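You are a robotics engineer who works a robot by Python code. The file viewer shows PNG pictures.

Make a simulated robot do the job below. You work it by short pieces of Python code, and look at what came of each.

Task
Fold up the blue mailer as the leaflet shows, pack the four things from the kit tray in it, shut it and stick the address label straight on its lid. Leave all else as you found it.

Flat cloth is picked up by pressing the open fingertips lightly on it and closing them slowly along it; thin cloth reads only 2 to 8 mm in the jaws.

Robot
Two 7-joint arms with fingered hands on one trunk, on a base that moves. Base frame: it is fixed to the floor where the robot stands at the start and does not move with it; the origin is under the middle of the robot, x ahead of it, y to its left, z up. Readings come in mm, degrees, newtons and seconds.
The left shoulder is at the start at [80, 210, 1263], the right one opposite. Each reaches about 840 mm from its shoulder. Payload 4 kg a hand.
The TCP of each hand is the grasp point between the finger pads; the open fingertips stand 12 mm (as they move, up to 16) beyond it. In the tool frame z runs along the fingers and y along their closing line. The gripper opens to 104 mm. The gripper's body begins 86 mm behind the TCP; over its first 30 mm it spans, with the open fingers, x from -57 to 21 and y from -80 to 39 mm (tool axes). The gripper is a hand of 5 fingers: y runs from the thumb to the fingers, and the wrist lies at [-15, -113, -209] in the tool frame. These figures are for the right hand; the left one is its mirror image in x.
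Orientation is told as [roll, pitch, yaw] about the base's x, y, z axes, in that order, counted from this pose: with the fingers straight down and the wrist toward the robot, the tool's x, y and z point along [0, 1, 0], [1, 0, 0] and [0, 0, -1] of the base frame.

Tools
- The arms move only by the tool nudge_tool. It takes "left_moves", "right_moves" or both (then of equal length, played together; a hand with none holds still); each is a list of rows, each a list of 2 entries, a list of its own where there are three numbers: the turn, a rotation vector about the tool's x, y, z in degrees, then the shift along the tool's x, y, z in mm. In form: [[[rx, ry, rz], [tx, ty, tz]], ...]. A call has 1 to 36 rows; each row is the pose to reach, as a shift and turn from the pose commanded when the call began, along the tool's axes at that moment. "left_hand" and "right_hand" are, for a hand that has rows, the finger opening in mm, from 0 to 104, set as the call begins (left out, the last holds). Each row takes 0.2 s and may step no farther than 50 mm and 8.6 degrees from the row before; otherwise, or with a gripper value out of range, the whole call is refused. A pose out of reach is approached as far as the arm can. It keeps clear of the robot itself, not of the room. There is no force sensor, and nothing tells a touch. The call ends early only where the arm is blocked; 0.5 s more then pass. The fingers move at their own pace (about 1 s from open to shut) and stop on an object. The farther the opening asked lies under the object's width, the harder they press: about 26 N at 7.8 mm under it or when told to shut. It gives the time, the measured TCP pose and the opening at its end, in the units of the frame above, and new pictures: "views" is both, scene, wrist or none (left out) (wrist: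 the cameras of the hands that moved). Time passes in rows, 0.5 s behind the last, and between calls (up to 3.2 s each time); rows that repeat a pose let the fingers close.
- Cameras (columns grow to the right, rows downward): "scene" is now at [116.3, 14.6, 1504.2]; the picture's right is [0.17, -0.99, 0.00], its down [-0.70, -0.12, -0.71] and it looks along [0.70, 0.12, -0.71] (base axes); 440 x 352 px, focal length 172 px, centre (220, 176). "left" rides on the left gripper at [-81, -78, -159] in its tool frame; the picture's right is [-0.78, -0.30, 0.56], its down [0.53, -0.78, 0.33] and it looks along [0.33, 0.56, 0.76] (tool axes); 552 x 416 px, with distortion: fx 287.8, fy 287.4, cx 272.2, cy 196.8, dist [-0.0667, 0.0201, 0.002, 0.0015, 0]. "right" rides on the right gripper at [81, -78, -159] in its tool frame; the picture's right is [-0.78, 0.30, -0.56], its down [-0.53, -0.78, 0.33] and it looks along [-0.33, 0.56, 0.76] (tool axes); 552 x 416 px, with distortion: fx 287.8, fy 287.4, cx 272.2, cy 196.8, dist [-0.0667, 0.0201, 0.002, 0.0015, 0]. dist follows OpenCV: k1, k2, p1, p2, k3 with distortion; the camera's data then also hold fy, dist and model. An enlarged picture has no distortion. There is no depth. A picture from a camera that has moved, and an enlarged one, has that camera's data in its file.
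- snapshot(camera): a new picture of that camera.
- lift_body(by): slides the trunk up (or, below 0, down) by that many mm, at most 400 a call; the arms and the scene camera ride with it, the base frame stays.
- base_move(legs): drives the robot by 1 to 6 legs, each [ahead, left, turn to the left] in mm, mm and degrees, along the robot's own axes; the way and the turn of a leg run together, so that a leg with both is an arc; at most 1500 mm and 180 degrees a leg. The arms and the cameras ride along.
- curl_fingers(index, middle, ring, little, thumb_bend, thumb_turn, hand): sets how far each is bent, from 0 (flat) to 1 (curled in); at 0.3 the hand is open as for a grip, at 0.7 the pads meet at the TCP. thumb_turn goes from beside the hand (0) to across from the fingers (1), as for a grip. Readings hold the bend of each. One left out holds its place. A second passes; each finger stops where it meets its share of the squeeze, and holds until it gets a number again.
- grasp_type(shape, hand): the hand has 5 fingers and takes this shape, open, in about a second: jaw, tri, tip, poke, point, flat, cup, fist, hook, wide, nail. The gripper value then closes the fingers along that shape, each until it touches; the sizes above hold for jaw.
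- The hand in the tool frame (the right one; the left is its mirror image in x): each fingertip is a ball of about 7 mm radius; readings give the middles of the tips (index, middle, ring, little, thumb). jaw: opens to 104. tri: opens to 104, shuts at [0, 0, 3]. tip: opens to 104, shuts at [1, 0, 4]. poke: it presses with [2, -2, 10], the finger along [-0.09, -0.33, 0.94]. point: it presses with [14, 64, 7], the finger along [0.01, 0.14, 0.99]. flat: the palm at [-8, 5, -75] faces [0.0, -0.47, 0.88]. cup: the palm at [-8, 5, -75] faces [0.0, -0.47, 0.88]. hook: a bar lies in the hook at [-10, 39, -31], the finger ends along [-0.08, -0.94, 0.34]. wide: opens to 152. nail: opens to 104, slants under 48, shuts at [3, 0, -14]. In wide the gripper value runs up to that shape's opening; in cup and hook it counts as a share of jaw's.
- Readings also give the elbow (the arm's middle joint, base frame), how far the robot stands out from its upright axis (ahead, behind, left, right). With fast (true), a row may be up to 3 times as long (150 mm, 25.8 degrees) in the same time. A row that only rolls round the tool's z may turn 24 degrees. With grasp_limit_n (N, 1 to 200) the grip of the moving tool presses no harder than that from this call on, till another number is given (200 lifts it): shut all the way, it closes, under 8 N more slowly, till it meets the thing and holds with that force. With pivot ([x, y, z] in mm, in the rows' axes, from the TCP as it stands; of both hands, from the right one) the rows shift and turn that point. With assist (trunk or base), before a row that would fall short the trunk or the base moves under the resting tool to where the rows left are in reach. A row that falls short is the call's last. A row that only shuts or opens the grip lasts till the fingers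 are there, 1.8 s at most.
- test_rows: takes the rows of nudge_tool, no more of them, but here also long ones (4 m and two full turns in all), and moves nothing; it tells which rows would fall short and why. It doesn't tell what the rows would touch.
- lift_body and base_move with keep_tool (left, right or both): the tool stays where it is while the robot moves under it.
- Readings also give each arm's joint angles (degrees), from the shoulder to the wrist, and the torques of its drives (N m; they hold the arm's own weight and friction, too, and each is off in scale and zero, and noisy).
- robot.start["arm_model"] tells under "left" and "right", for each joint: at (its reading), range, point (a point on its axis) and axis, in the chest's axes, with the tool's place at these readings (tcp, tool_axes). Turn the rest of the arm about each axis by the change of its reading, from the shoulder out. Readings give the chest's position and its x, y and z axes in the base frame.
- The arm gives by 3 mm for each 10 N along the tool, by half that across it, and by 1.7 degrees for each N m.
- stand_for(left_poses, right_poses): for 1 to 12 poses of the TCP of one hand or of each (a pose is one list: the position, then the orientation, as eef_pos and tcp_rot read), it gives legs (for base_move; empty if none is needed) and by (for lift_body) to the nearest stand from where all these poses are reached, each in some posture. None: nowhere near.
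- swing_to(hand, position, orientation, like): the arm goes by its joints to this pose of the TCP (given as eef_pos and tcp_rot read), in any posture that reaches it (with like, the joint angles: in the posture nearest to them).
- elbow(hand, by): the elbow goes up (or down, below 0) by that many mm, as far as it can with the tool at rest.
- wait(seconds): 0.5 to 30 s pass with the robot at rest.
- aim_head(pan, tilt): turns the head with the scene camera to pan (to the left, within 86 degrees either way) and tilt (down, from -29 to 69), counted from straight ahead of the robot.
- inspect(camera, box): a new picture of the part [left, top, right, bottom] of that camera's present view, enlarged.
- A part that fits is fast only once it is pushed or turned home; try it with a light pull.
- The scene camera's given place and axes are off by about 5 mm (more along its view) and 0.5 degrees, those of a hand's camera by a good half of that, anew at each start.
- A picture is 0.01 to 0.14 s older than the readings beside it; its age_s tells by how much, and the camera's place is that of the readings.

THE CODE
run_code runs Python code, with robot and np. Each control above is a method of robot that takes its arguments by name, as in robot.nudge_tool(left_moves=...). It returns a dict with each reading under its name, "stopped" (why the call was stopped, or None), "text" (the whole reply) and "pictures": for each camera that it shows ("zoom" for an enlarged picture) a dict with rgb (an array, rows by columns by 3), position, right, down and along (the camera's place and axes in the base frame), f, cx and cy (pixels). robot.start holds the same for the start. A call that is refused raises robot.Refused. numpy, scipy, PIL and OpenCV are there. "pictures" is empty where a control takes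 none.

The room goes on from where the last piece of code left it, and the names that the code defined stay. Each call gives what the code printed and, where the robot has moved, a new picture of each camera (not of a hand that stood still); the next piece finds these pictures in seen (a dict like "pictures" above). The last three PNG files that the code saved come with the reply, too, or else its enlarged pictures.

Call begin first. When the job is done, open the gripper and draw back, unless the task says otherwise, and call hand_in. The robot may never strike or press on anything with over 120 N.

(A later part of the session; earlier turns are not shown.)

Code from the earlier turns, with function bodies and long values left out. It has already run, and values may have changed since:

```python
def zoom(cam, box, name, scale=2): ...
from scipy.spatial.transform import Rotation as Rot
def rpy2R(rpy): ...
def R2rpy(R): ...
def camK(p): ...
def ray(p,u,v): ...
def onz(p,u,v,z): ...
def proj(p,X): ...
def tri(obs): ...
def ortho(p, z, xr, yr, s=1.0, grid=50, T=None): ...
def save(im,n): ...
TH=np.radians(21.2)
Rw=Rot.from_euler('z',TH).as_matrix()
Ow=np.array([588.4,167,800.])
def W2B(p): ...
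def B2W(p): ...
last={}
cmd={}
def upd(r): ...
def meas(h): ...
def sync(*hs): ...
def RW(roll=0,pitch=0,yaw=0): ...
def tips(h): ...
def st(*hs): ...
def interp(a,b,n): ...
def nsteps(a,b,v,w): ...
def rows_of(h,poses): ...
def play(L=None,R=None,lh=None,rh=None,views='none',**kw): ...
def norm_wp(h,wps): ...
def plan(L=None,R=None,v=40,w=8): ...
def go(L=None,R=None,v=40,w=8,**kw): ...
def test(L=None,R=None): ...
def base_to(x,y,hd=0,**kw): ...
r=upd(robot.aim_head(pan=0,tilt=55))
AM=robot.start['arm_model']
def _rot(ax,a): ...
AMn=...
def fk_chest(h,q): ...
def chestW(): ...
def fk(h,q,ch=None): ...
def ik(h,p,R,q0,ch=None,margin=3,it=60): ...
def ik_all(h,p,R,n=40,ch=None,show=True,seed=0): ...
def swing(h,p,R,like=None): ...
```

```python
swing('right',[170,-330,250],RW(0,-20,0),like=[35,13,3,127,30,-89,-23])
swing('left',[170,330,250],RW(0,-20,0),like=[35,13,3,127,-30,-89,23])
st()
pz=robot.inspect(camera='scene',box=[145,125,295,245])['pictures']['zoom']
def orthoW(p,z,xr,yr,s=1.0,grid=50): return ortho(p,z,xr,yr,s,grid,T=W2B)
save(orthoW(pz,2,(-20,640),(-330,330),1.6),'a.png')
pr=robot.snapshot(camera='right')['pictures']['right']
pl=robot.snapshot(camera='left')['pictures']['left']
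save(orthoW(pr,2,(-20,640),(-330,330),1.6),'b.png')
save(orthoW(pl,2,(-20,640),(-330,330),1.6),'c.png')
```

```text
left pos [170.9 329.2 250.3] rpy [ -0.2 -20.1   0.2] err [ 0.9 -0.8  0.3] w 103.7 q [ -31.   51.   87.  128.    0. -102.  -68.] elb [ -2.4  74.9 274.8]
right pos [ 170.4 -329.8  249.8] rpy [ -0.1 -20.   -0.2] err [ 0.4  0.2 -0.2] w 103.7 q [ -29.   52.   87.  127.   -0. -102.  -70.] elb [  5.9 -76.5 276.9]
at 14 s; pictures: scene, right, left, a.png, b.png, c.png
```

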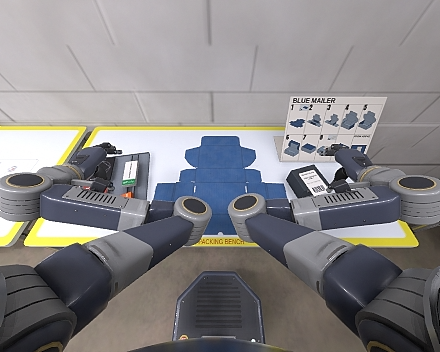

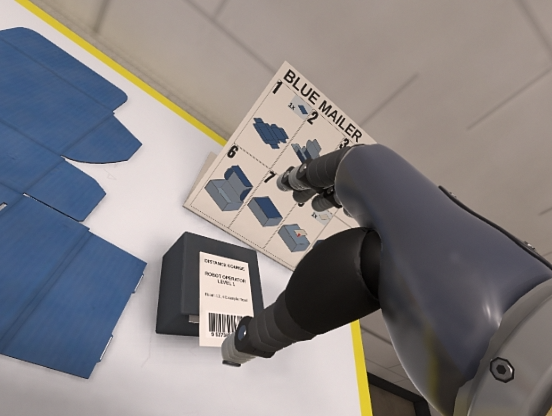

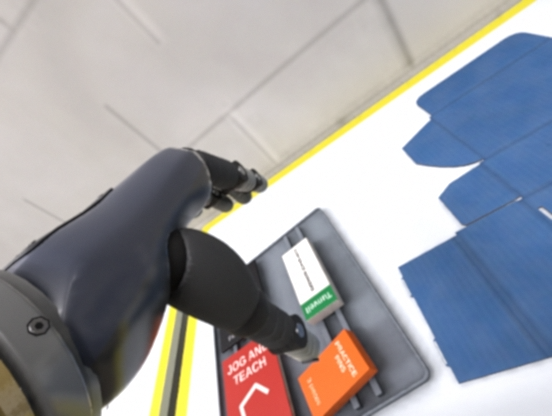

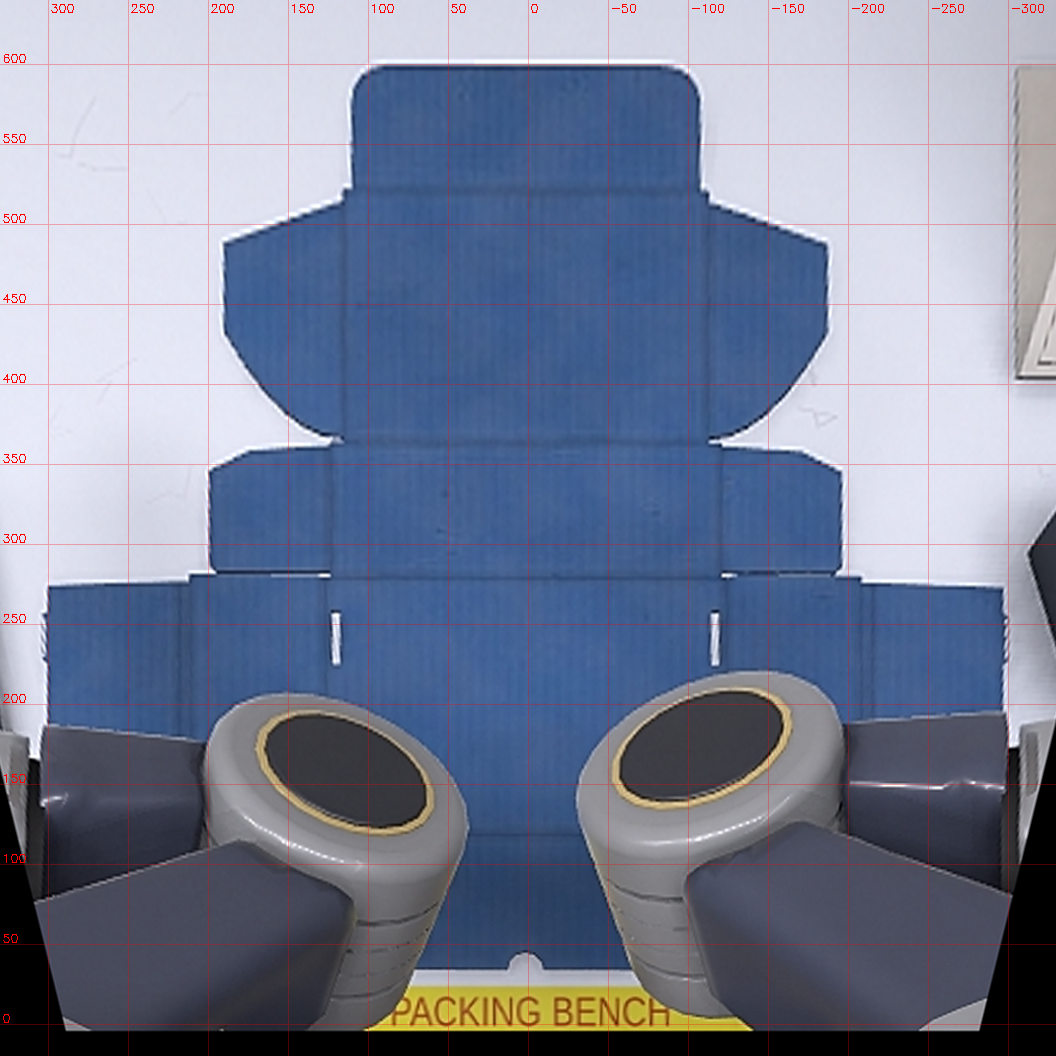

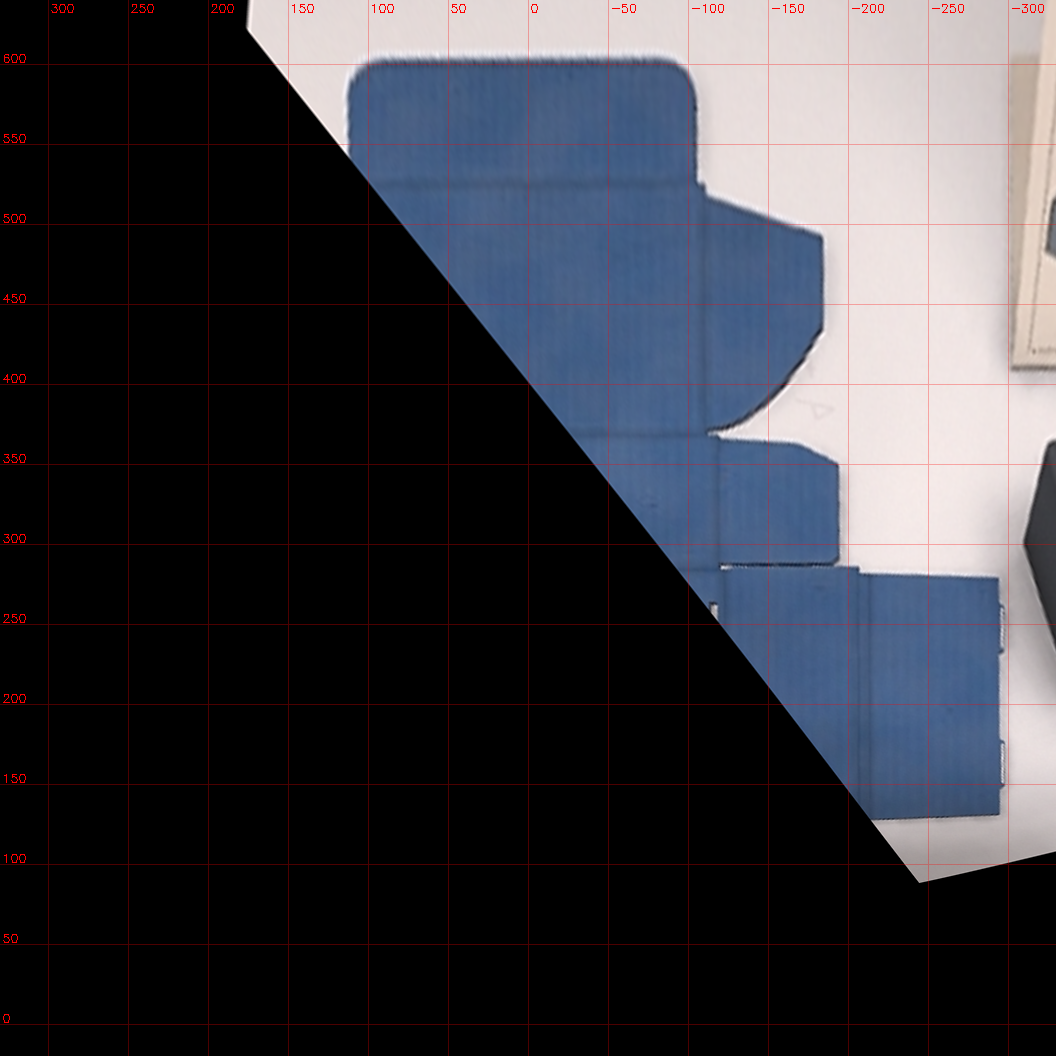

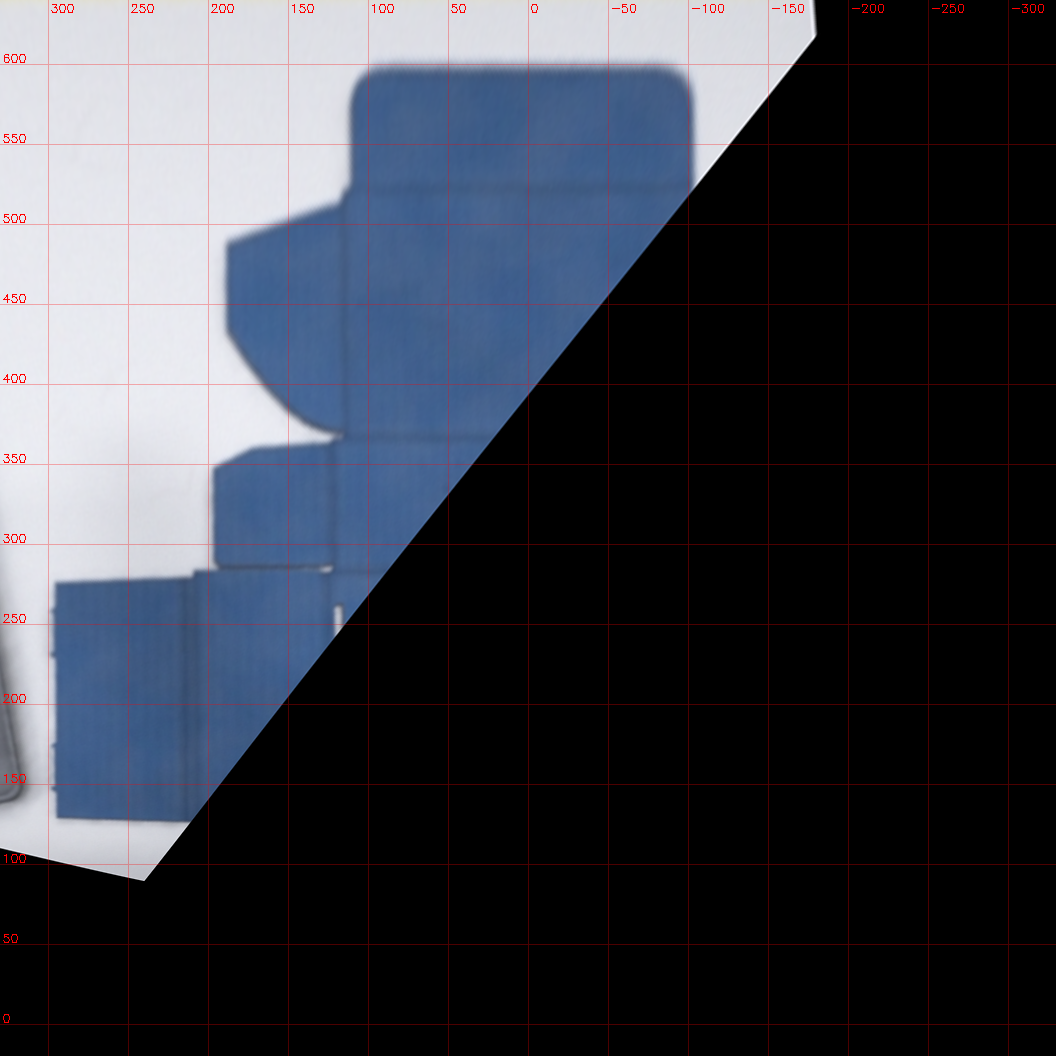

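```python
def frame(x=None,y=None,z=None):
    n=lambda v:np.array(v,float)/np.linalg.norm(v)
    if y is None: z=n(z); x=np.array(x,float); x=n(x-z*(x@z)); y=np.cross(z,x)
    elif x is None: z=n(z); y=np.array(y,float); y=n(y-z*(y@z)); x=np.cross(y,z)
    else: x=n(x); y=np.array(y,float); y=n(y-x*(x@y)); z=np.cross(x,y)
    return np.array([x,y,z]).T
camW=B2W(seen['scene']['position']); print(camW)
p=np.array([170,-20,330.]); xx=camW-p; xx/=np.linalg.norm(xx)
Rh=frame(x=xx,y=np.cross([0.4,0.9,0.3],xx))
print(Rh,R2rpy(Rh))
o=ik_all('right',p,Rh)
go(L=[([170,380,200],RW(0,-20,0))])
r=upd(robot.elbow(hand='left',by=-150)); st('left')
```

```text
[-163.6    3.1  690.1]
[[-0.7  0.6  0.4]
 [ 0.  -0.5  0.9]
 [ 0.7  0.6  0.3]] [112.1 -37.7 -37.6]
[ 11. -11. -21. 100. -28.  43.  99.] elb [-267. -201.  171.] wr [  29. -149.  187.] mg 47
[-64. -14.  39.  99.   2.  39.  76.] elb [-241. -281.  175.] wr [  29. -149.  187.] mg 43
[ 72. -30. -57. 100. 115. -62. -59.] elb [-258.  -62.  208.] wr [  29. -149.  187.] mg 35
[  79.   30. -123.   99.   40.   46.   48.] elb [-178. -366.  207.] wr [  29. -149.  187.] mg 24
[  70.   38. -124.   99. -126.  -53. -141.] elb [-140. -394.  232.] wr [  29. -149.  187.] mg 23
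[-84.  53. 129.  99.  89. -89. -53.] elb [-181.   39.  291.] wr [  29. -149.  187.] mg 18
[  40.   66. -137.   99.   90.   88.   27.] elb [  14. -398.  354.] wr [  29. -149.  187.] mg 10
[ -71.   65.  136.   99. -105.  105.  125.] elb [-117.   60.  347.] wr [  29. -149.  187.] mg 10
left pos [168.  379.4 200.2] rpy [ -0.2 -19.9   0.3] err [-2.  -0.6  0.2] w 103.7 q [ 15.  10.  33. 118.  34. -85. -39.] elb [-151.7  214.2  163.9]
at 17 s; pictures: scene, left
```

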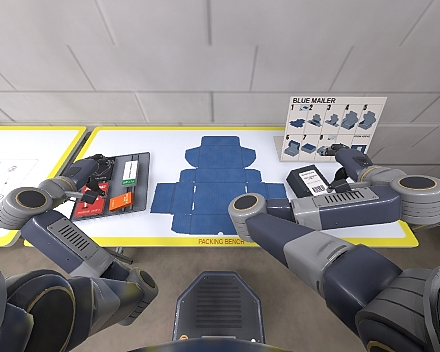

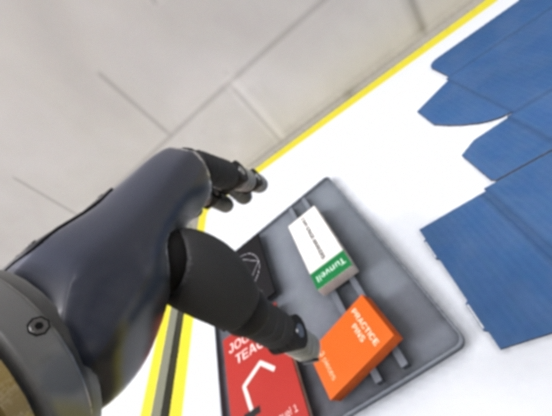

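```python
upd(robot.elbow(hand='right',by=-150))
p=np.array([240,20,360.]); xx=camW-p; xx/=np.linalg.norm(xx)
Rh=frame(x=xx,y=np.cross([0.35,0.9,0.3],xx))
o=ik_all('right',p,Rh)
test(R=[(p,Rh)])
go(R=[(p,Rh)]); st('right')
def handview(h,cam='scene',s=2.5,plane=0):
    pos,R=meas(h); pic=robot.snapshot(camera=cam)['pictures'][cam]
    cs=np.array([[0,a,b] for a in(-140,125) for b in(-200,35)])@R.T+pos
    uv=proj(pic,W2B(cs)); H,Wd=pic['rgb'].shape[:2]
    box=[int(max(0,uv[:,0].min())),int(max(0,uv[:,1].min())),int(min(Wd,uv[:,0].max())),int(min(H,uv[:,1].max()))]
    pz=robot.inspect(camera=cam,box=box)['pictures']['zoom']
    # rows: -z up ; cols: y
    T=lambda q: W2B(np.stack([np.full(len(q),plane),-q[:,1],-q[:,0]],1)@R.T+pos)
    return ortho(pz,0,(-30,190),(-125,135),s,20,T)
ims=[handview('right',s=2)]
go(R=[None],rh=0); ims.append(handview('right',s=2)); print(last['right_fingertips'])
for sh in ['poke','point']:
    upd(robot.grasp_type(shape=sh,hand='right')); print(sh,last['right_fingertips'],last['right_bend']); ims.append(handview('right',s=2))
save(np.vstack([np.hstack(ims[:2]),np.hstack(ims[2:])]),'a.png')
```

```text
[-27.  11.  13.  81. -26.  48.  97.] elb [-159. -185.  164.] wr [ 131. -115.  196.] mg 66
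[ 38.  25. -76.  81.  21.  47.  67.] elb [-108. -296.  188.] wr [ 131. -115.  196.] mg 66
[ 26.  16. -53.  81.   1.  45.  80.] elb [-135. -252.  171.] wr [ 131. -115.  196.] mg 66
[-60.  17.  57.  81. -44.  53. 108.] elb [-168. -131.  172.] wr [ 131. -115.  196.] mg 47
[  38.   48. -103.   81.   61.   62.   46.] elb [ -27. -361.  264.] wr [ 131. -115.  196.] mg 44
[  40.   43.  -98.   81. -126.  -58. -131.] elb [ -46. -353.  244.] wr [ 131. -115.  196.] mg 38
[-69.  25.  75.  81. -57.  60. 114.] elb [-168.  -87.  188.] wr [ 131. -115.  196.] mg 38
[-72.  37.  92.  81. -74.  71. 119.] elb [-156.  -29.  223.] wr [ 131. -115.  196.] mg 35
every row is in reach
right fingertips at the last pose, as now bent (base frame): [[841.0, 261.0, 1204.0], [854.0, 267.0, 1195.0], [866.0, 269.0, 1182.0], [877.0, 256.0, 1165.0], [763.0, 287.0, 1121.0]]
right pos [239.7  20.7 359.6] rpy [120.5 -42.9 -38.3] err [-0.3  0.7 -0.4] w 103.7 q [-34.  11.  21.  82. 152. -48. -82.] elb [-164.  -179.2  163.1]
[[6.6, 4.5, 3.9], [-10.8, 3.0, 3.6], [-28.0, 3.4, -0.4], [-42.5, 6.2, -12.3], [-0.2, -6.8, 3.3]]
poke [[1.2, 6.6, 4.3], [-8.9, -3.4, -42.2], [-26.1, -7.5, -52.4], [-39.7, -9.3, -57.2], [10.4, 0.6, -39.1]] [0.69, 0.9, 0.93, 0.93, 1.0, 0.96]
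point [[13.9, 65.0, -0.5], [-8.6, -7.3, -51.5], [-25.2, -9.2, -59.1], [-37.3, -10.5, -59.3], [17.9, 33.0, -27.4]] [0.27, 0.97, 0.98, 0.95, 1.0, 0.58]
at 29 s; pictures: scene, right, a.png
```

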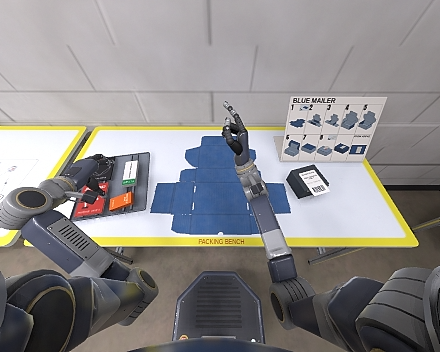

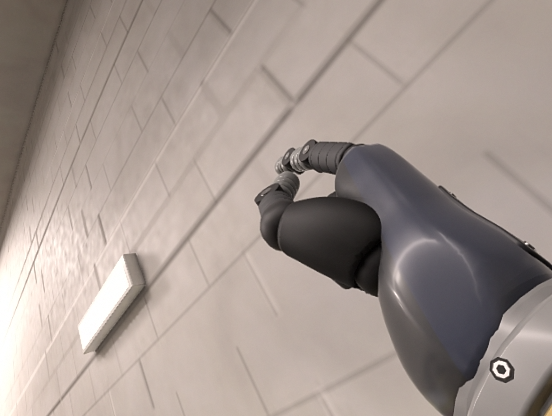

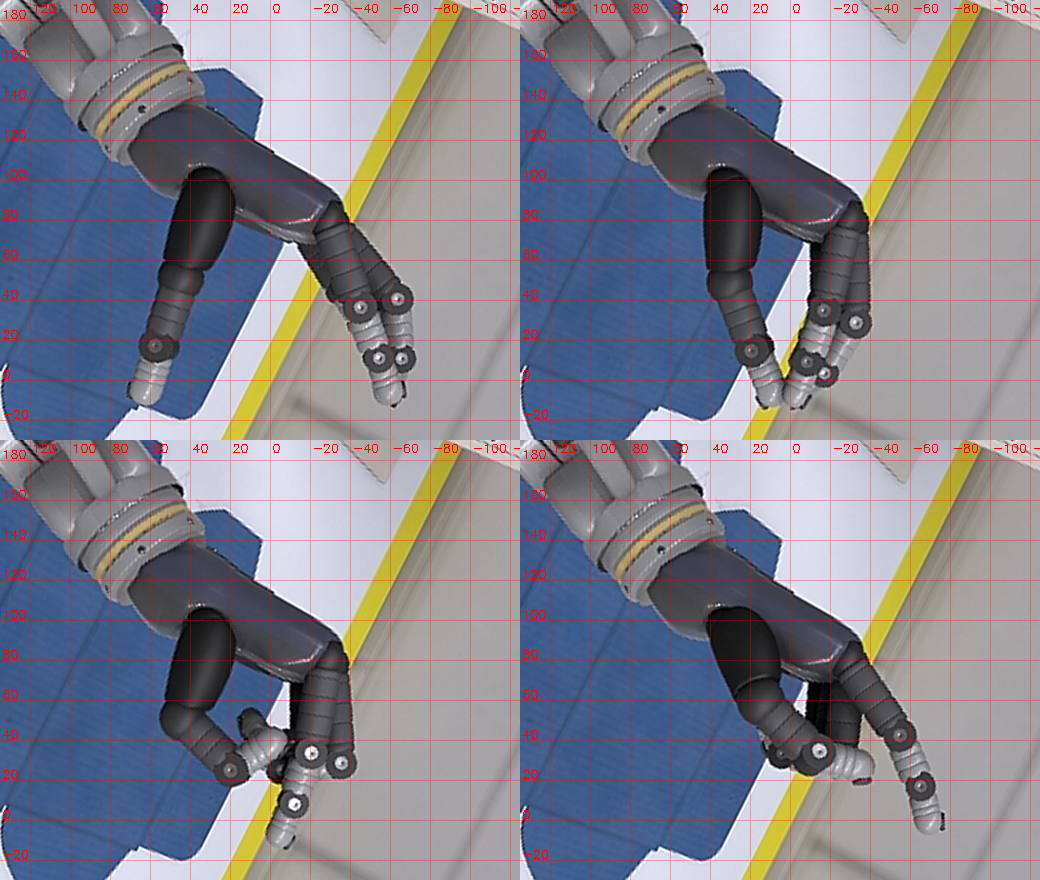

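```python
ims=[]
upd(robot.grasp_type(shape='nail',hand='right')); 
go(R=[None],rh=40); ims.append(handview('right',s=2)); print('nail40',last['right_fingertips'],last['right_bend'])
pn=zoom('right',[200,120,380,260],'b.png',2)
go(R=[None],rh=0); ims.append(handview('right',s=2)); print('nail0',last['right_fingertips'],last['right_bend'])
for sh in ['flat']:
    upd(robot.grasp_type(shape=sh,hand='right')); print(sh,last['right_fingertips'],last['right_bend']); ims.append(handview('right',s=2))
upd(robot.grasp_type(shape='jaw',hand='right')); 
go(R=[None],rh=30); ims.append(handview('right',s=2)); print('jaw30',last['right_fingertips'],last['right_bend'])
save(np.vstack([np.hstack(ims[:2]),np.hstack(ims[2:])]),'a.png')
```

```text
nail40 [[1.2, 26.8, -13.7], [-8.5, -4.0, -47.2], [-24.7, -6.9, -56.0], [-36.0, -8.5, -61.6], [0.2, -27.2, -14.9]] [0.64, 0.93, 0.95, 0.96, 0.43, 1.0]
nail0 [[3.4, 4.9, -12.4], [-8.5, -4.0, -47.2], [-24.7, -6.9, -56.0], [-36.0, -8.5, -61.6], [1.5, -7.4, -14.1]] [0.76, 0.93, 0.95, 0.96, 0.51, 1.0]
flat [[10.6, 91.7, -20.5], [-10.6, 99.0, -11.6], [-32.8, 91.8, -19.0], [-55.3, 68.9, -30.0], [43.6, 54.2, -46.9]] [0.05, 0.05, 0.05, 0.11, 0.72, 0.21]
jaw30 [[5.8, 22.1, 4.2], [-10.9, 22.4, 3.5], [-27.0, 22.0, 0.3], [-43.3, 25.3, -12.6], [0.7, -22.0, 3.4]] [0.58, 0.59, 0.59, 0.58, 0.59, 1.0]
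at 37 s; pictures: scene, right, b.png, a.png
```

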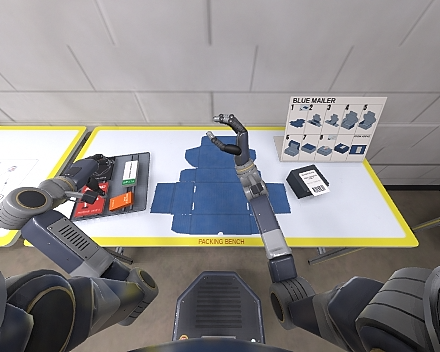

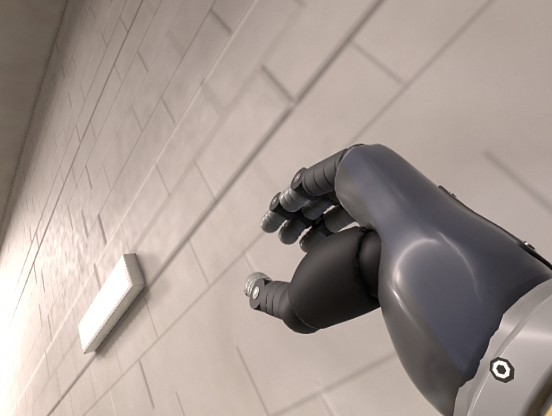

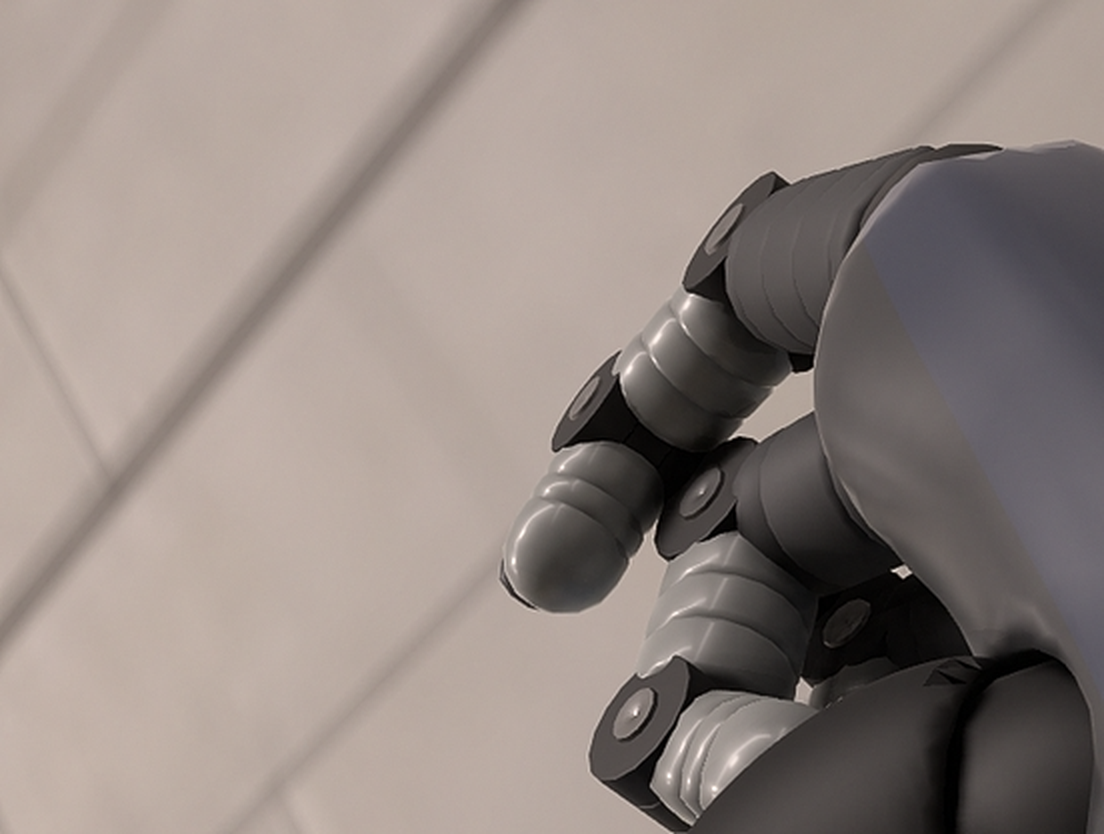

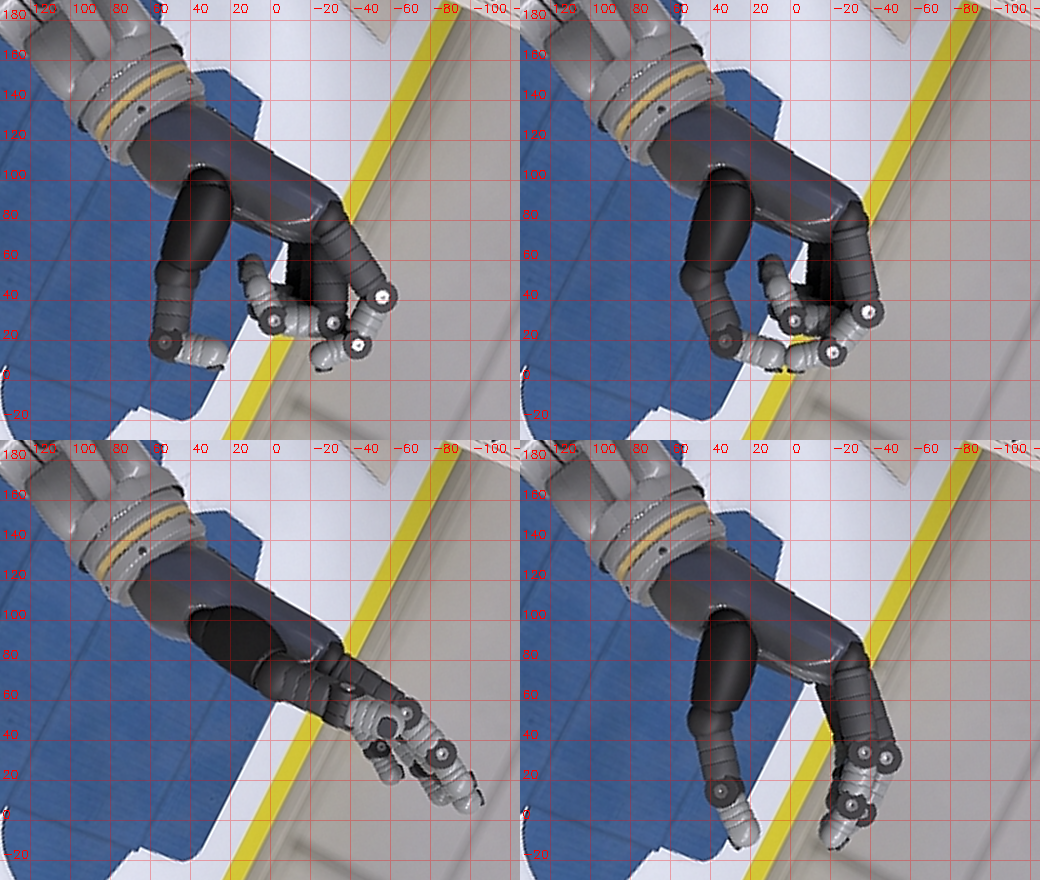

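```python
go(R=[([60,-200,200],RW(0,-10,10))])
upd(robot.grasp_type(shape='nail',hand='right'))
test(L=[([230,50,150],RW(0,0,-70)),([230,50,12],RW(0,0,-70))])
go(L=[([230,50,150],RW(0,0,-70)),([230,50,30],None)],lh=0); st()
def probe(h,d,step,n,thr=1.2,verbose=True):
    d=np.array(d,float); e0=meas(h)[0]-cmd[h][0]; f0=np.array(last[h+'_fingertips'])
    for i in range(n):
        w=[(cmd[h][0]+d*step,None)]
        go(**{'L' if h=='left' else 'R':w})
        e=meas(h)[0]-cmd[h][0]-e0; df=np.array(last[h+'_fingertips'])-f0
        if verbose: print(cmd[h][0],'e',e,'df',np.linalg.norm(df,axis=1),'tq',np.round(last[h+'_joint torques'],1).tolist())
        if -(e@d)>thr or np.linalg.norm(df,axis=1).max()>2.5: break
probe('left',[0,0,-1],2,12)
print(tips('left'))
```

```text
every row is in reach
left fingertips at the last pose, as now bent (base frame): [[818.0, 249.0, 809.0], [832.0, 260.0, 808.0], [845.0, 270.0, 812.0], [855.0, 282.0, 831.0], [746.0, 341.0, 810.0]]
left pos [230.3  48.4  32.7] rpy [ -0.3   0.2 -70.2] err [ 0.3 -1.6  2.7] w 16.9 q [-10.  24.   3.  74.  32. -81. -64.] elb [-86.4 196.  181.7]
right pos [  75.8 -181.9  211.9] rpy [  8.1 -15.6  10. ] err [15.8 18.1 11.9] w 97.2 q [-29. -24.  44. 144.  35. -73.  -6.] elb [-316.4 -261.7  194.5]
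[230.  50.  28.] e [1.  1.  0.8] df [ 9.5 12.4 10.5 12.9 14.4] tq [0.2, 7.0, 0.9, 8.4, 0.8, 0.5, 0.2]
[[227.1  45.   27.3]
 [242.1  51.4  27.5]
 [258.4  54.9  31.4]
 [273.7  59.3  43.7]
 [230.2  54.1  29.7]]
at 46 s; pictures: scene, right, left
```

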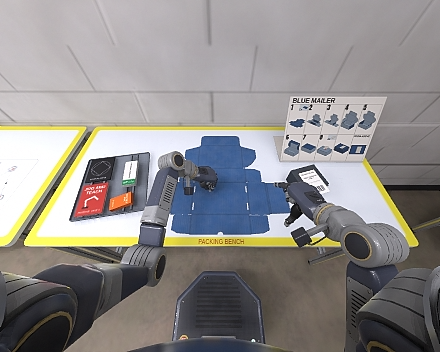

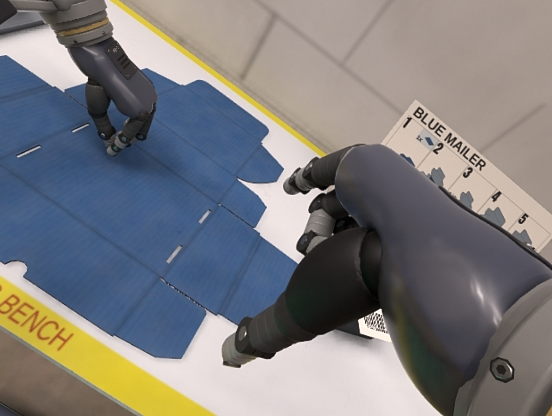

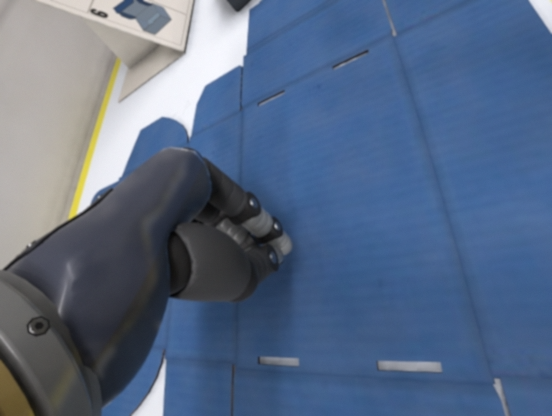

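```python
_known=set(robot.start.keys())
def extra(r):
    return [l for l in r['text'].split('\n') if l.split(':')[0] not in _known]
_upd0=upd
def upd(r):
    _upd0(r); ex=extra(r)
    if ex: print('  >>',ex)
    return r
sync('right')
r=go(R=[([130,-200,150],RW(0,0,10))]); st('right'); print([k for k in r if k not in _known])
go(L=[None]); st('left')
probe('left',[0,0,-1],2,12)
print(tips('left'))
```

```text
>> ["right joints allow a turn about the tool's z of: [230.0, -40.0]"]
right pos [ 132.4 -199.   152.2] rpy [ 0.   0.3 10.2] err [2.4 1.  2.2] w 97.2 q [-38.   2.  47. 126.  10. -93. -16.] elb [-199.7 -197.2  161.9]
["right joints allow a turn about the tool's z of"]
  >> ["left joints allow a turn about the tool's z of: [100.0, -210.0]"]
left pos [231.2  49.4  31.3] rpy [ -0.1   0.1 -70. ] err [ 1.2 -0.6  3.3] w 0.0 q [-10.  24.   3.  73.  32. -81. -64.] elb [-91.1 195.2 183.1]
  >> ["left joints allow a turn about the tool's z of: [90.0, -210.0]"]
[230.  50.  26.] e [-2.  -0.2 -2.4] df [0. 0. 0. 0. 0.] tq [0.1, 7.2, 1.0, 8.8, 0.8, 0.4, 0.2]
  >> ["left joints allow a turn about the tool's z of: [90.0, -210.0]"]
[230.  50.  24.] e [-1.5 -0.2 -1.9] df [0. 0. 0. 0. 0.] tq [0.4, 7.0, 1.1, 9.3, 0.8, 0.3, 0.2]
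  >> ["left joints allow a turn about the tool's z of: [90.0, -200.0]"]
[230.  50.  22.] e [-1.  -0.5 -1.6] df [0. 0. 0. 0. 0.] tq [0.2, 7.1, 1.0, 8.8, 0.8, 0.5, 0.2]
  >> ["left joints allow a turn about the tool's z of: [90.0, -200.0]"]
[230.  50.  20.] e [-1.7 -0.6 -3.1] df [0. 0. 0. 0. 0.] tq [0.2, 7.2, 0.9, 8.7, 0.8, 0.5, 0.2]
  >> ["left joints allow a turn about the tool's z of: [90.0, -200.0]"]
[230.  50.  18.] e [-0.5  0.3 -2.7] df [0. 0. 0. 0. 0.] tq [0.1, 7.2, 0.9, 8.5, 0.8, 0.5, 0.2]
  >> ["left joints allow a turn about the tool's z of: [90.0, -200.0]"]
[230.  50.  16.] e [-2.5 -0.  -2.9] df [0. 0. 0. 0. 0.] tq [0.2, 7.1, 0.9, 9.1, 0.8, 0.4, 0.2]
  >> ["left joints allow a turn about the tool's z of: [90.0, -200.0]"]
[230.  50.  14.] e [-1.5 -0.3 -2.5] df [0. 0. 0. 0. 0.] tq [-0.0, 7.0, 0.6, 8.4, 0.7, 0.2, 0.2]
  >> ["left joints allow a turn about the tool's z of: [90.0, -200.0]"]
[230.  50.  12.] e [-1.5 -0.2 -0.6] df [0. 0. 0. 0. 0.] tq [0.6, 5.9, 1.0, 5.9, 0.2, 0.2, 0.1]
  >> ["left joints allow a turn about the tool's z of: [90.0, -200.0]"]
[230.  50.  10.] e [-1.4 -0.3  1.3] df [0. 0. 0. 0. 1.] tq [0.6, 5.4, 0.9, 4.9, -0.0, 0.4, -0.0]
[[224.5  43.5  10.7]
 [240.9  50.1  11.2]
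 [256.9  55.3  14.4]
 [272.2  59.   26.7]
 [231.8  46.3  15.8]]
at 58 s; pictures: scene, right, left
```

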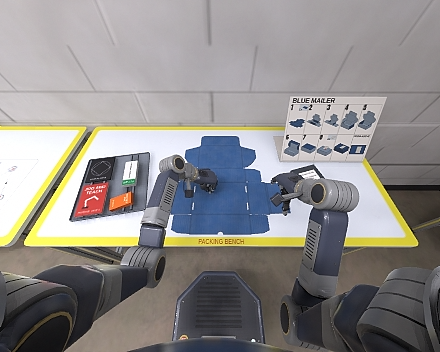

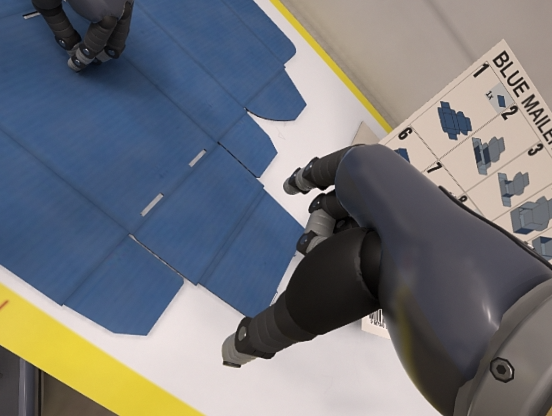

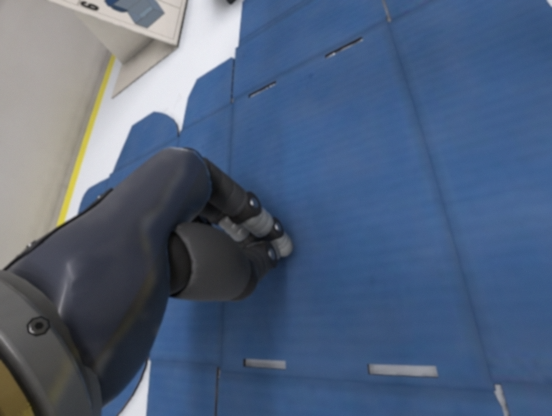

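```python
def extra(r):
    return [l for l in r['text'].split('\n') if l.split(':')[0] not in _known and 'allow a turn' not in l]
def at(pt,R,off): return (np.array(pt,float)-R@np.array(off,float),R)
TN=np.array([0,-19,-6.])
Rn=RW(0,-5,10)
go(R=[at([18,-60,80],Rn,TN),at([18,-60,12],Rn,TN)],rh=40); go(R=[None]); st('right'); print(tips('right'))
probe('right',[0,0,-1],2,9,thr=2.0)
print(tips('right'))
pz=zoom('right',[170,190,330,330],'a.png',2)
```

```text
right pos [ 36.4 -59.2  10. ] rpy [-0.1 -4.6 10. ] err [-0.8 -2.5  2.3] w 41.1 q [-57. -26.   6. 114. -29. -58.  52.] elb [-275.9 -332.4  202.5]
[[ 61.7 -53.6  25.8]
 [ 30.2 -67.9  56.8]
 [ 28.6 -85.8  63.3]
 [ 30.3 -98.   71. ]
 [  7.6 -63.3  22.5]]
[ 37.2 -56.6   5.7] e [1.3 2.8 0.3] df [0. 0. 0. 0. 0.] tq [0.6, -0.3, -0.4, 8.1, -0.6, 0.6, 0.1]
[ 37.2 -56.6   3.7] e [ 0.1  2.3 -0.1] df [0. 0. 0. 0. 0.] tq [0.8, -0.1, -0.2, 8.9, -0.6, 0.7, 0.1]
[ 37.2 -56.6   1.7] e [0.4 3.7 0.2] df [0. 0. 0. 0. 0.] tq [0.4, 0.5, 0.2, 8.2, -0.5, 0.6, 0.0]
[ 37.2 -56.6  -0.3] e [ 0.9  4.2 -0.8] df [0. 0. 0. 0. 0.] tq [0.6, 0.6, -0.2, 8.4, -0.6, 0.6, 0.1]
[ 37.2 -56.6  -2.3] e [0.6 4.1 0.3] df [0. 0. 0. 0. 0.] tq [0.8, 0.6, -0.3, 8.2, -0.6, 0.6, 0.1]
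[ 37.2 -56.6  -4.3] e [-0.4  3.1  0. ] df [0. 0. 0. 0. 0.] tq [0.7, -0.3, -0.4, 8.2, -0.6, 0.6, 0.2]
[ 37.2 -56.6  -6.3] e [-0.1  3.3  0.5] df [0. 0. 0. 0. 0.] tq [0.9, -0.3, -0.4, 8.4, -0.6, 0.7, 0.1]
[ 37.2 -56.6  -8.3] e [0.  3.1 0. ] df [0. 0. 0. 0. 0.] tq [0.5, 0.3, -0.2, 7.6, -0.3, 0.4, 0.0]
[ 37.2 -56.6 -10.3] e [-0.3  3.3  1.7] df [0. 0. 0. 0. 0.] tq [0.4, -0.0, -0.5, 6.4, -0.1, 0.4, 0.0]
[[ 61.4 -50.3   9.5]
 [ 30.  -64.6  40.5]
 [ 28.4 -82.6  47. ]
 [ 30.1 -94.7  54.7]
 [  7.3 -60.    6.3]]
at 68 s; pictures: scene, right, a.png
```

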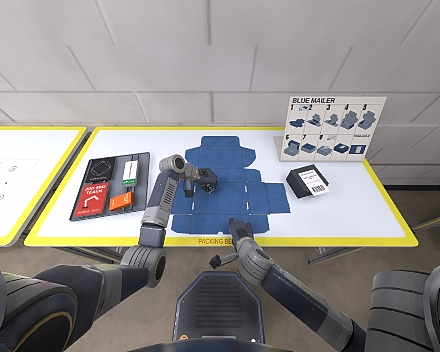

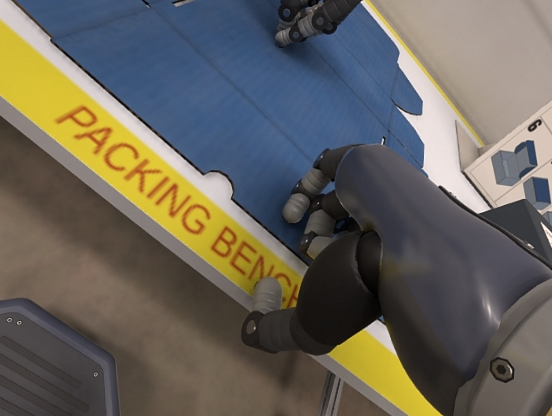

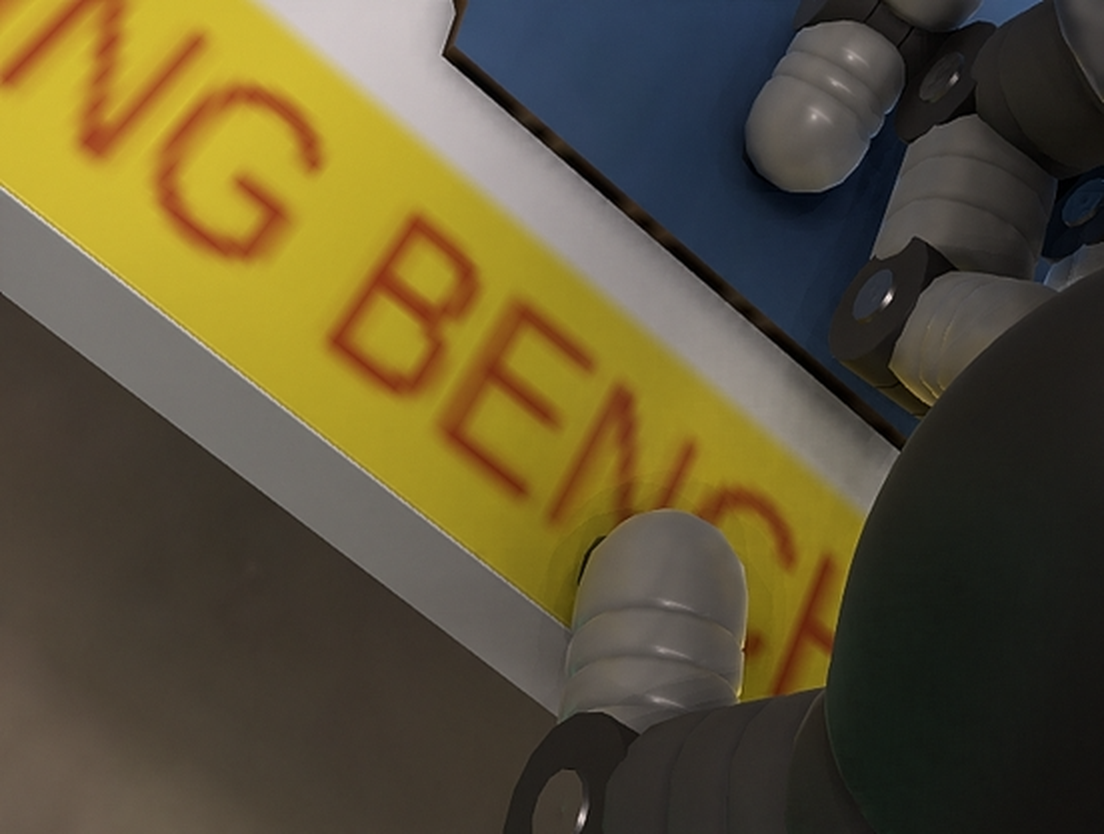

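```python
def pt_of(h,off): return cmd[h][0]+cmd[h][1]@np.array(off,float)
q=pt_of('right',TN); print(q)
Rn=RW(0,-8,5)
go(R=[at(q+[0,0,0.5],Rn,TN)],w=3)
go(R=[at(q+[24,0,0.5],Rn,TN),None],v=3); st(); print(tips('right'), last['right_joint torques'])
pz=zoom('right',[170,190,330,330],'a.png',2)
```

```text
[ 18. -60.  -6.]
left pos [229.9  49.   14.5] rpy [ -0.1  -0.1 -70.2] err [-0.1 -1.   4.5] w 0.0 q [ -9.  24.   3.  71.  32. -78. -66.] elb [-91.5 195.1 177.9]
right pos [ 60.8 -56.9  -4.5] rpy [-0.2 -7.1  5.4] err [-0.8  1.3  4.3] w 40.7 q [-54. -22.   4. 108. -34. -57.  57.] elb [-269.4 -315.8  192.5]
[[ 85.8 -53.5  12.4]
 [ 52.  -65.3  41.9]
 [ 48.6 -83.   48.3]
 [ 49.  -95.3  56. ]
 [ 30.6 -56.6   7.2]] [0.89, -0.37, 0.22, 5.22, -0.42, 0.31, 0.06]
at 71 s; pictures: scene, right, a.png
```

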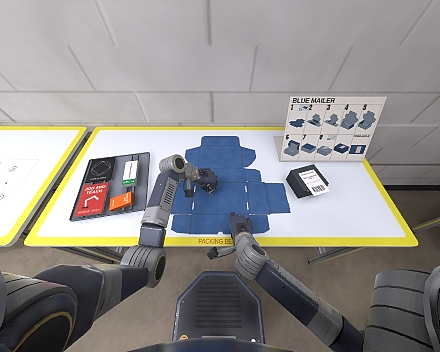

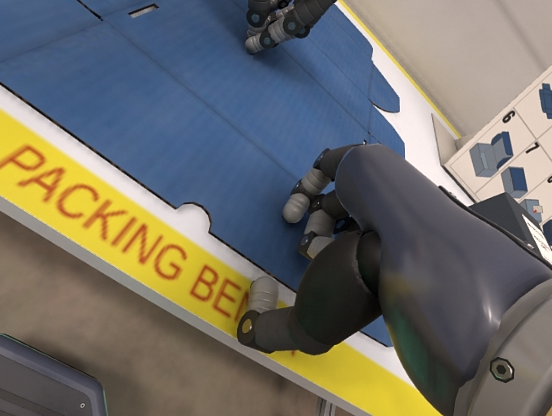

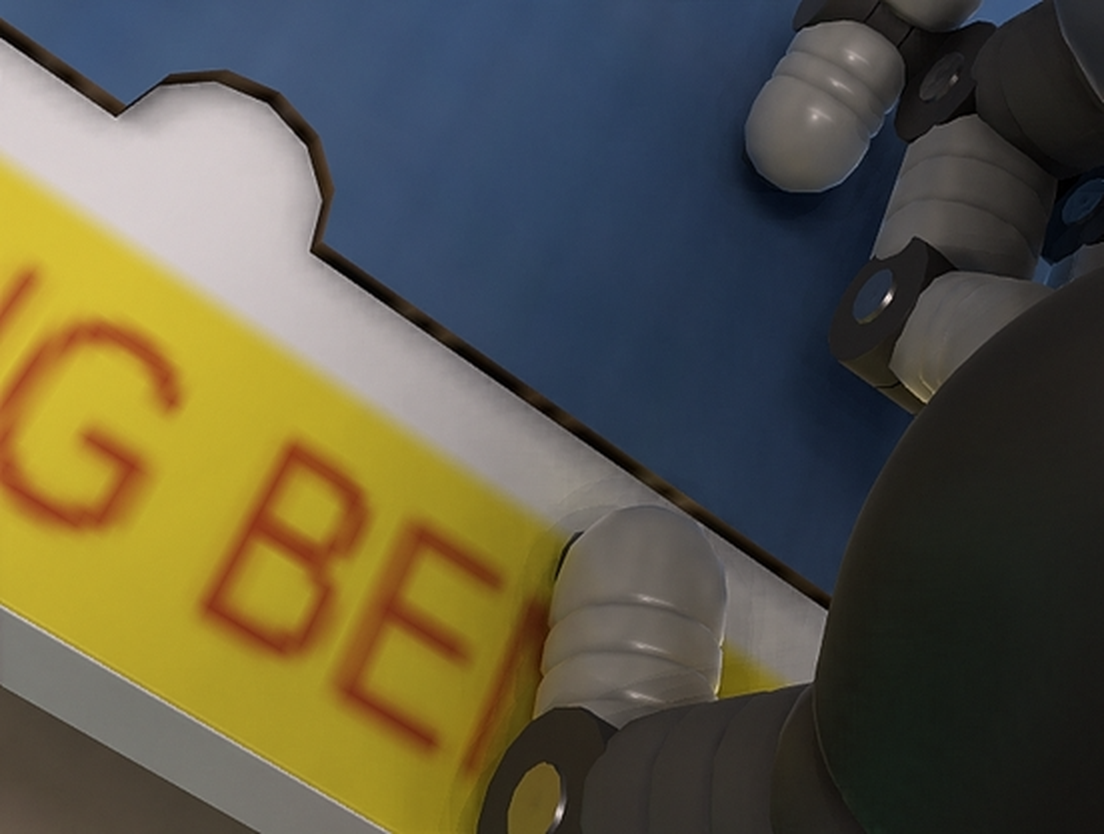

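```python
def W(p,u,v,z): return B2W(onz(p,u,v,z+800))
print(W(pz,640/2,480/2,0),W(pz,320/2,252/2,0))
q=pt_of('right',TN)
go(R=[at(q+[0,0,1],Rn,TN),at(q+[14,0,1],Rn,TN),None],v=2); st(); print(tips('right'), last['right_joint torques'])
pz=zoom('right',[170,190,330,330],'a.png',2)
print(W(pz,640/2,480/2,0))
```

```text
[ 41.2 -56.6   0. ] [ 41.6 -14.6   0. ]
left pos [230.4  49.6  14.7] rpy [ -0.1  -0.1 -69.9] err [ 0.4 -0.4  4.7] w 0.0 q [ -9.  24.   3.  71.  32. -78. -66.] elb [-91.5 195.1 177.9]
right pos [ 72.9 -56.6  -2.8] rpy [-0.4 -7.2  5.3] err [-2.7  1.7  5. ] w 40.9 q [-54. -21.   6. 107. -33. -56.  54.] elb [-265.8 -307.8  187.4]
[[ 97.8 -53.2  14.2]
 [ 63.9 -64.7  43.6]
 [ 60.5 -82.5  50. ]
 [ 60.8 -94.7  57.8]
 [ 41.9 -57.3   8.2]] [1.07, 1.93, 0.61, 7.35, -0.84, 0.93, 0.09]
[ 55.1 -56.6   0. ]
at 73 s; pictures: scene, right, a.png
```

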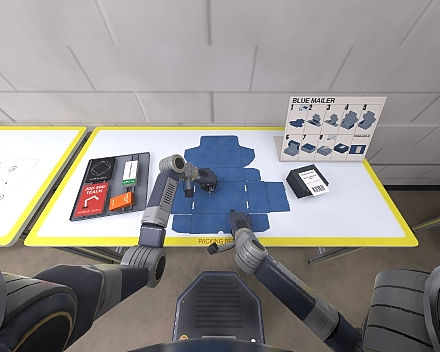

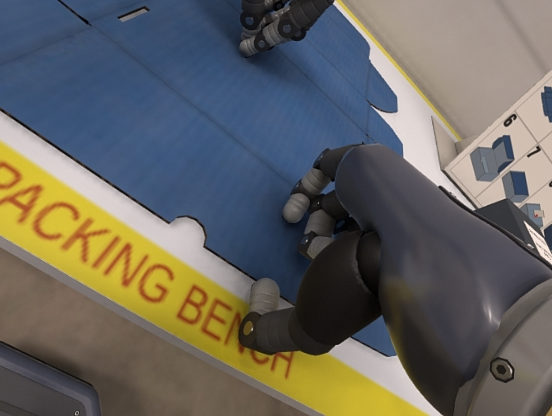

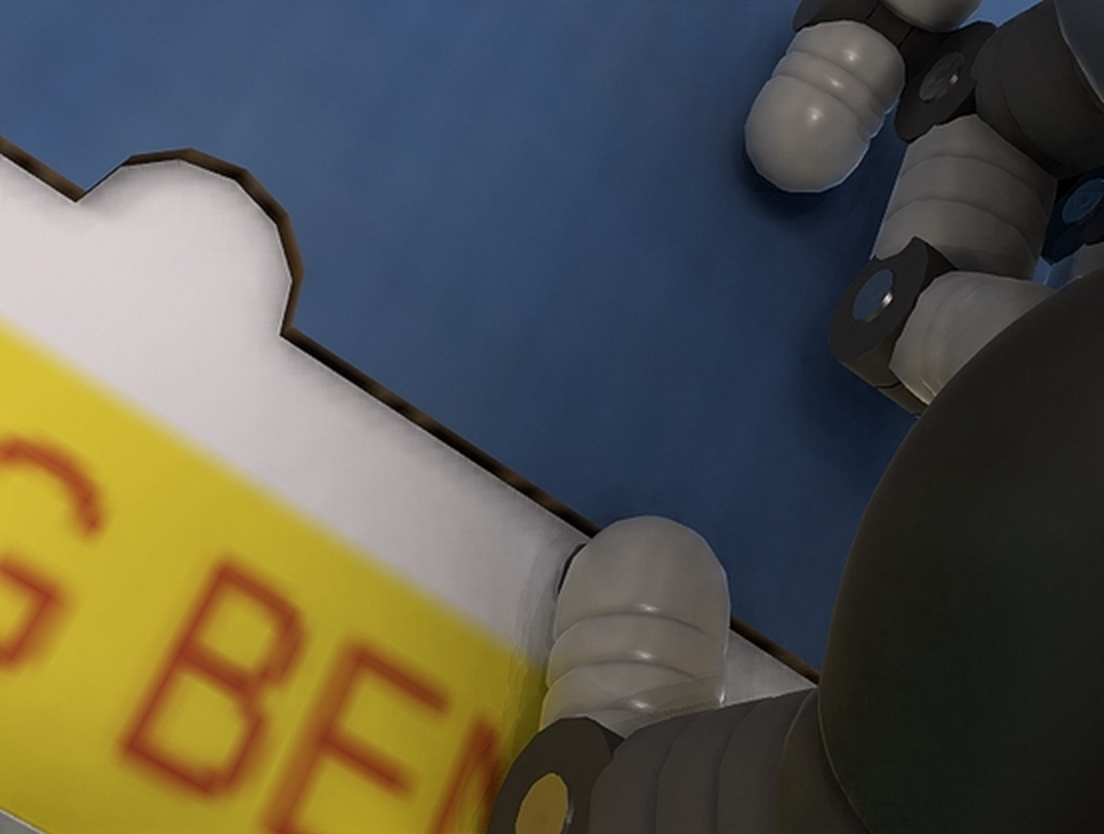

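```python
print(W(pz,590/2,538/2,0),W(pz,285/2,335/2,0),W(pz,78/2,203/2,0))
q=pt_of('right',TN)
go(R=[at(q+[0.5,0,8],Rn,TN),at(q+[1.5,0,16],Rn,TN),None],v=2); st(); print(tips('right'), last['right_joint torques'])
pz=zoom('right',[170,190,330,330],'a.png',2)
```

```text
[ 46.3 -53.5   0. ] [ 46.  -15.6   0. ] [45.3  7.2  0. ]
left pos [231.   50.4  14.9] rpy [ -0.1  -0.1 -69.9] err [1.  0.4 4.9] w 0.0 q [ -9.  24.   3.  71.  32. -78. -66.] elb [-91.5 195.1 177.9]
right pos [ 75.4 -56.2   9.1] rpy [-0.4 -7.5  5.3] err [-1.7  2.1  0.9] w 40.5 q [-54. -20.   7. 110. -32. -58.  52.] elb [-264.9 -305.7  189.5]
[[100.3 -52.8  26.2]
 [ 66.2 -64.3  55.5]
 [ 62.7 -82.1  61.9]
 [ 63.  -94.3  69.6]
 [ 45.8 -57.3  20.7]] [0.51, 1.65, -0.18, 8.43, -0.59, 0.54, 0.04]
at 75 s; pictures: scene, right, a.png
```

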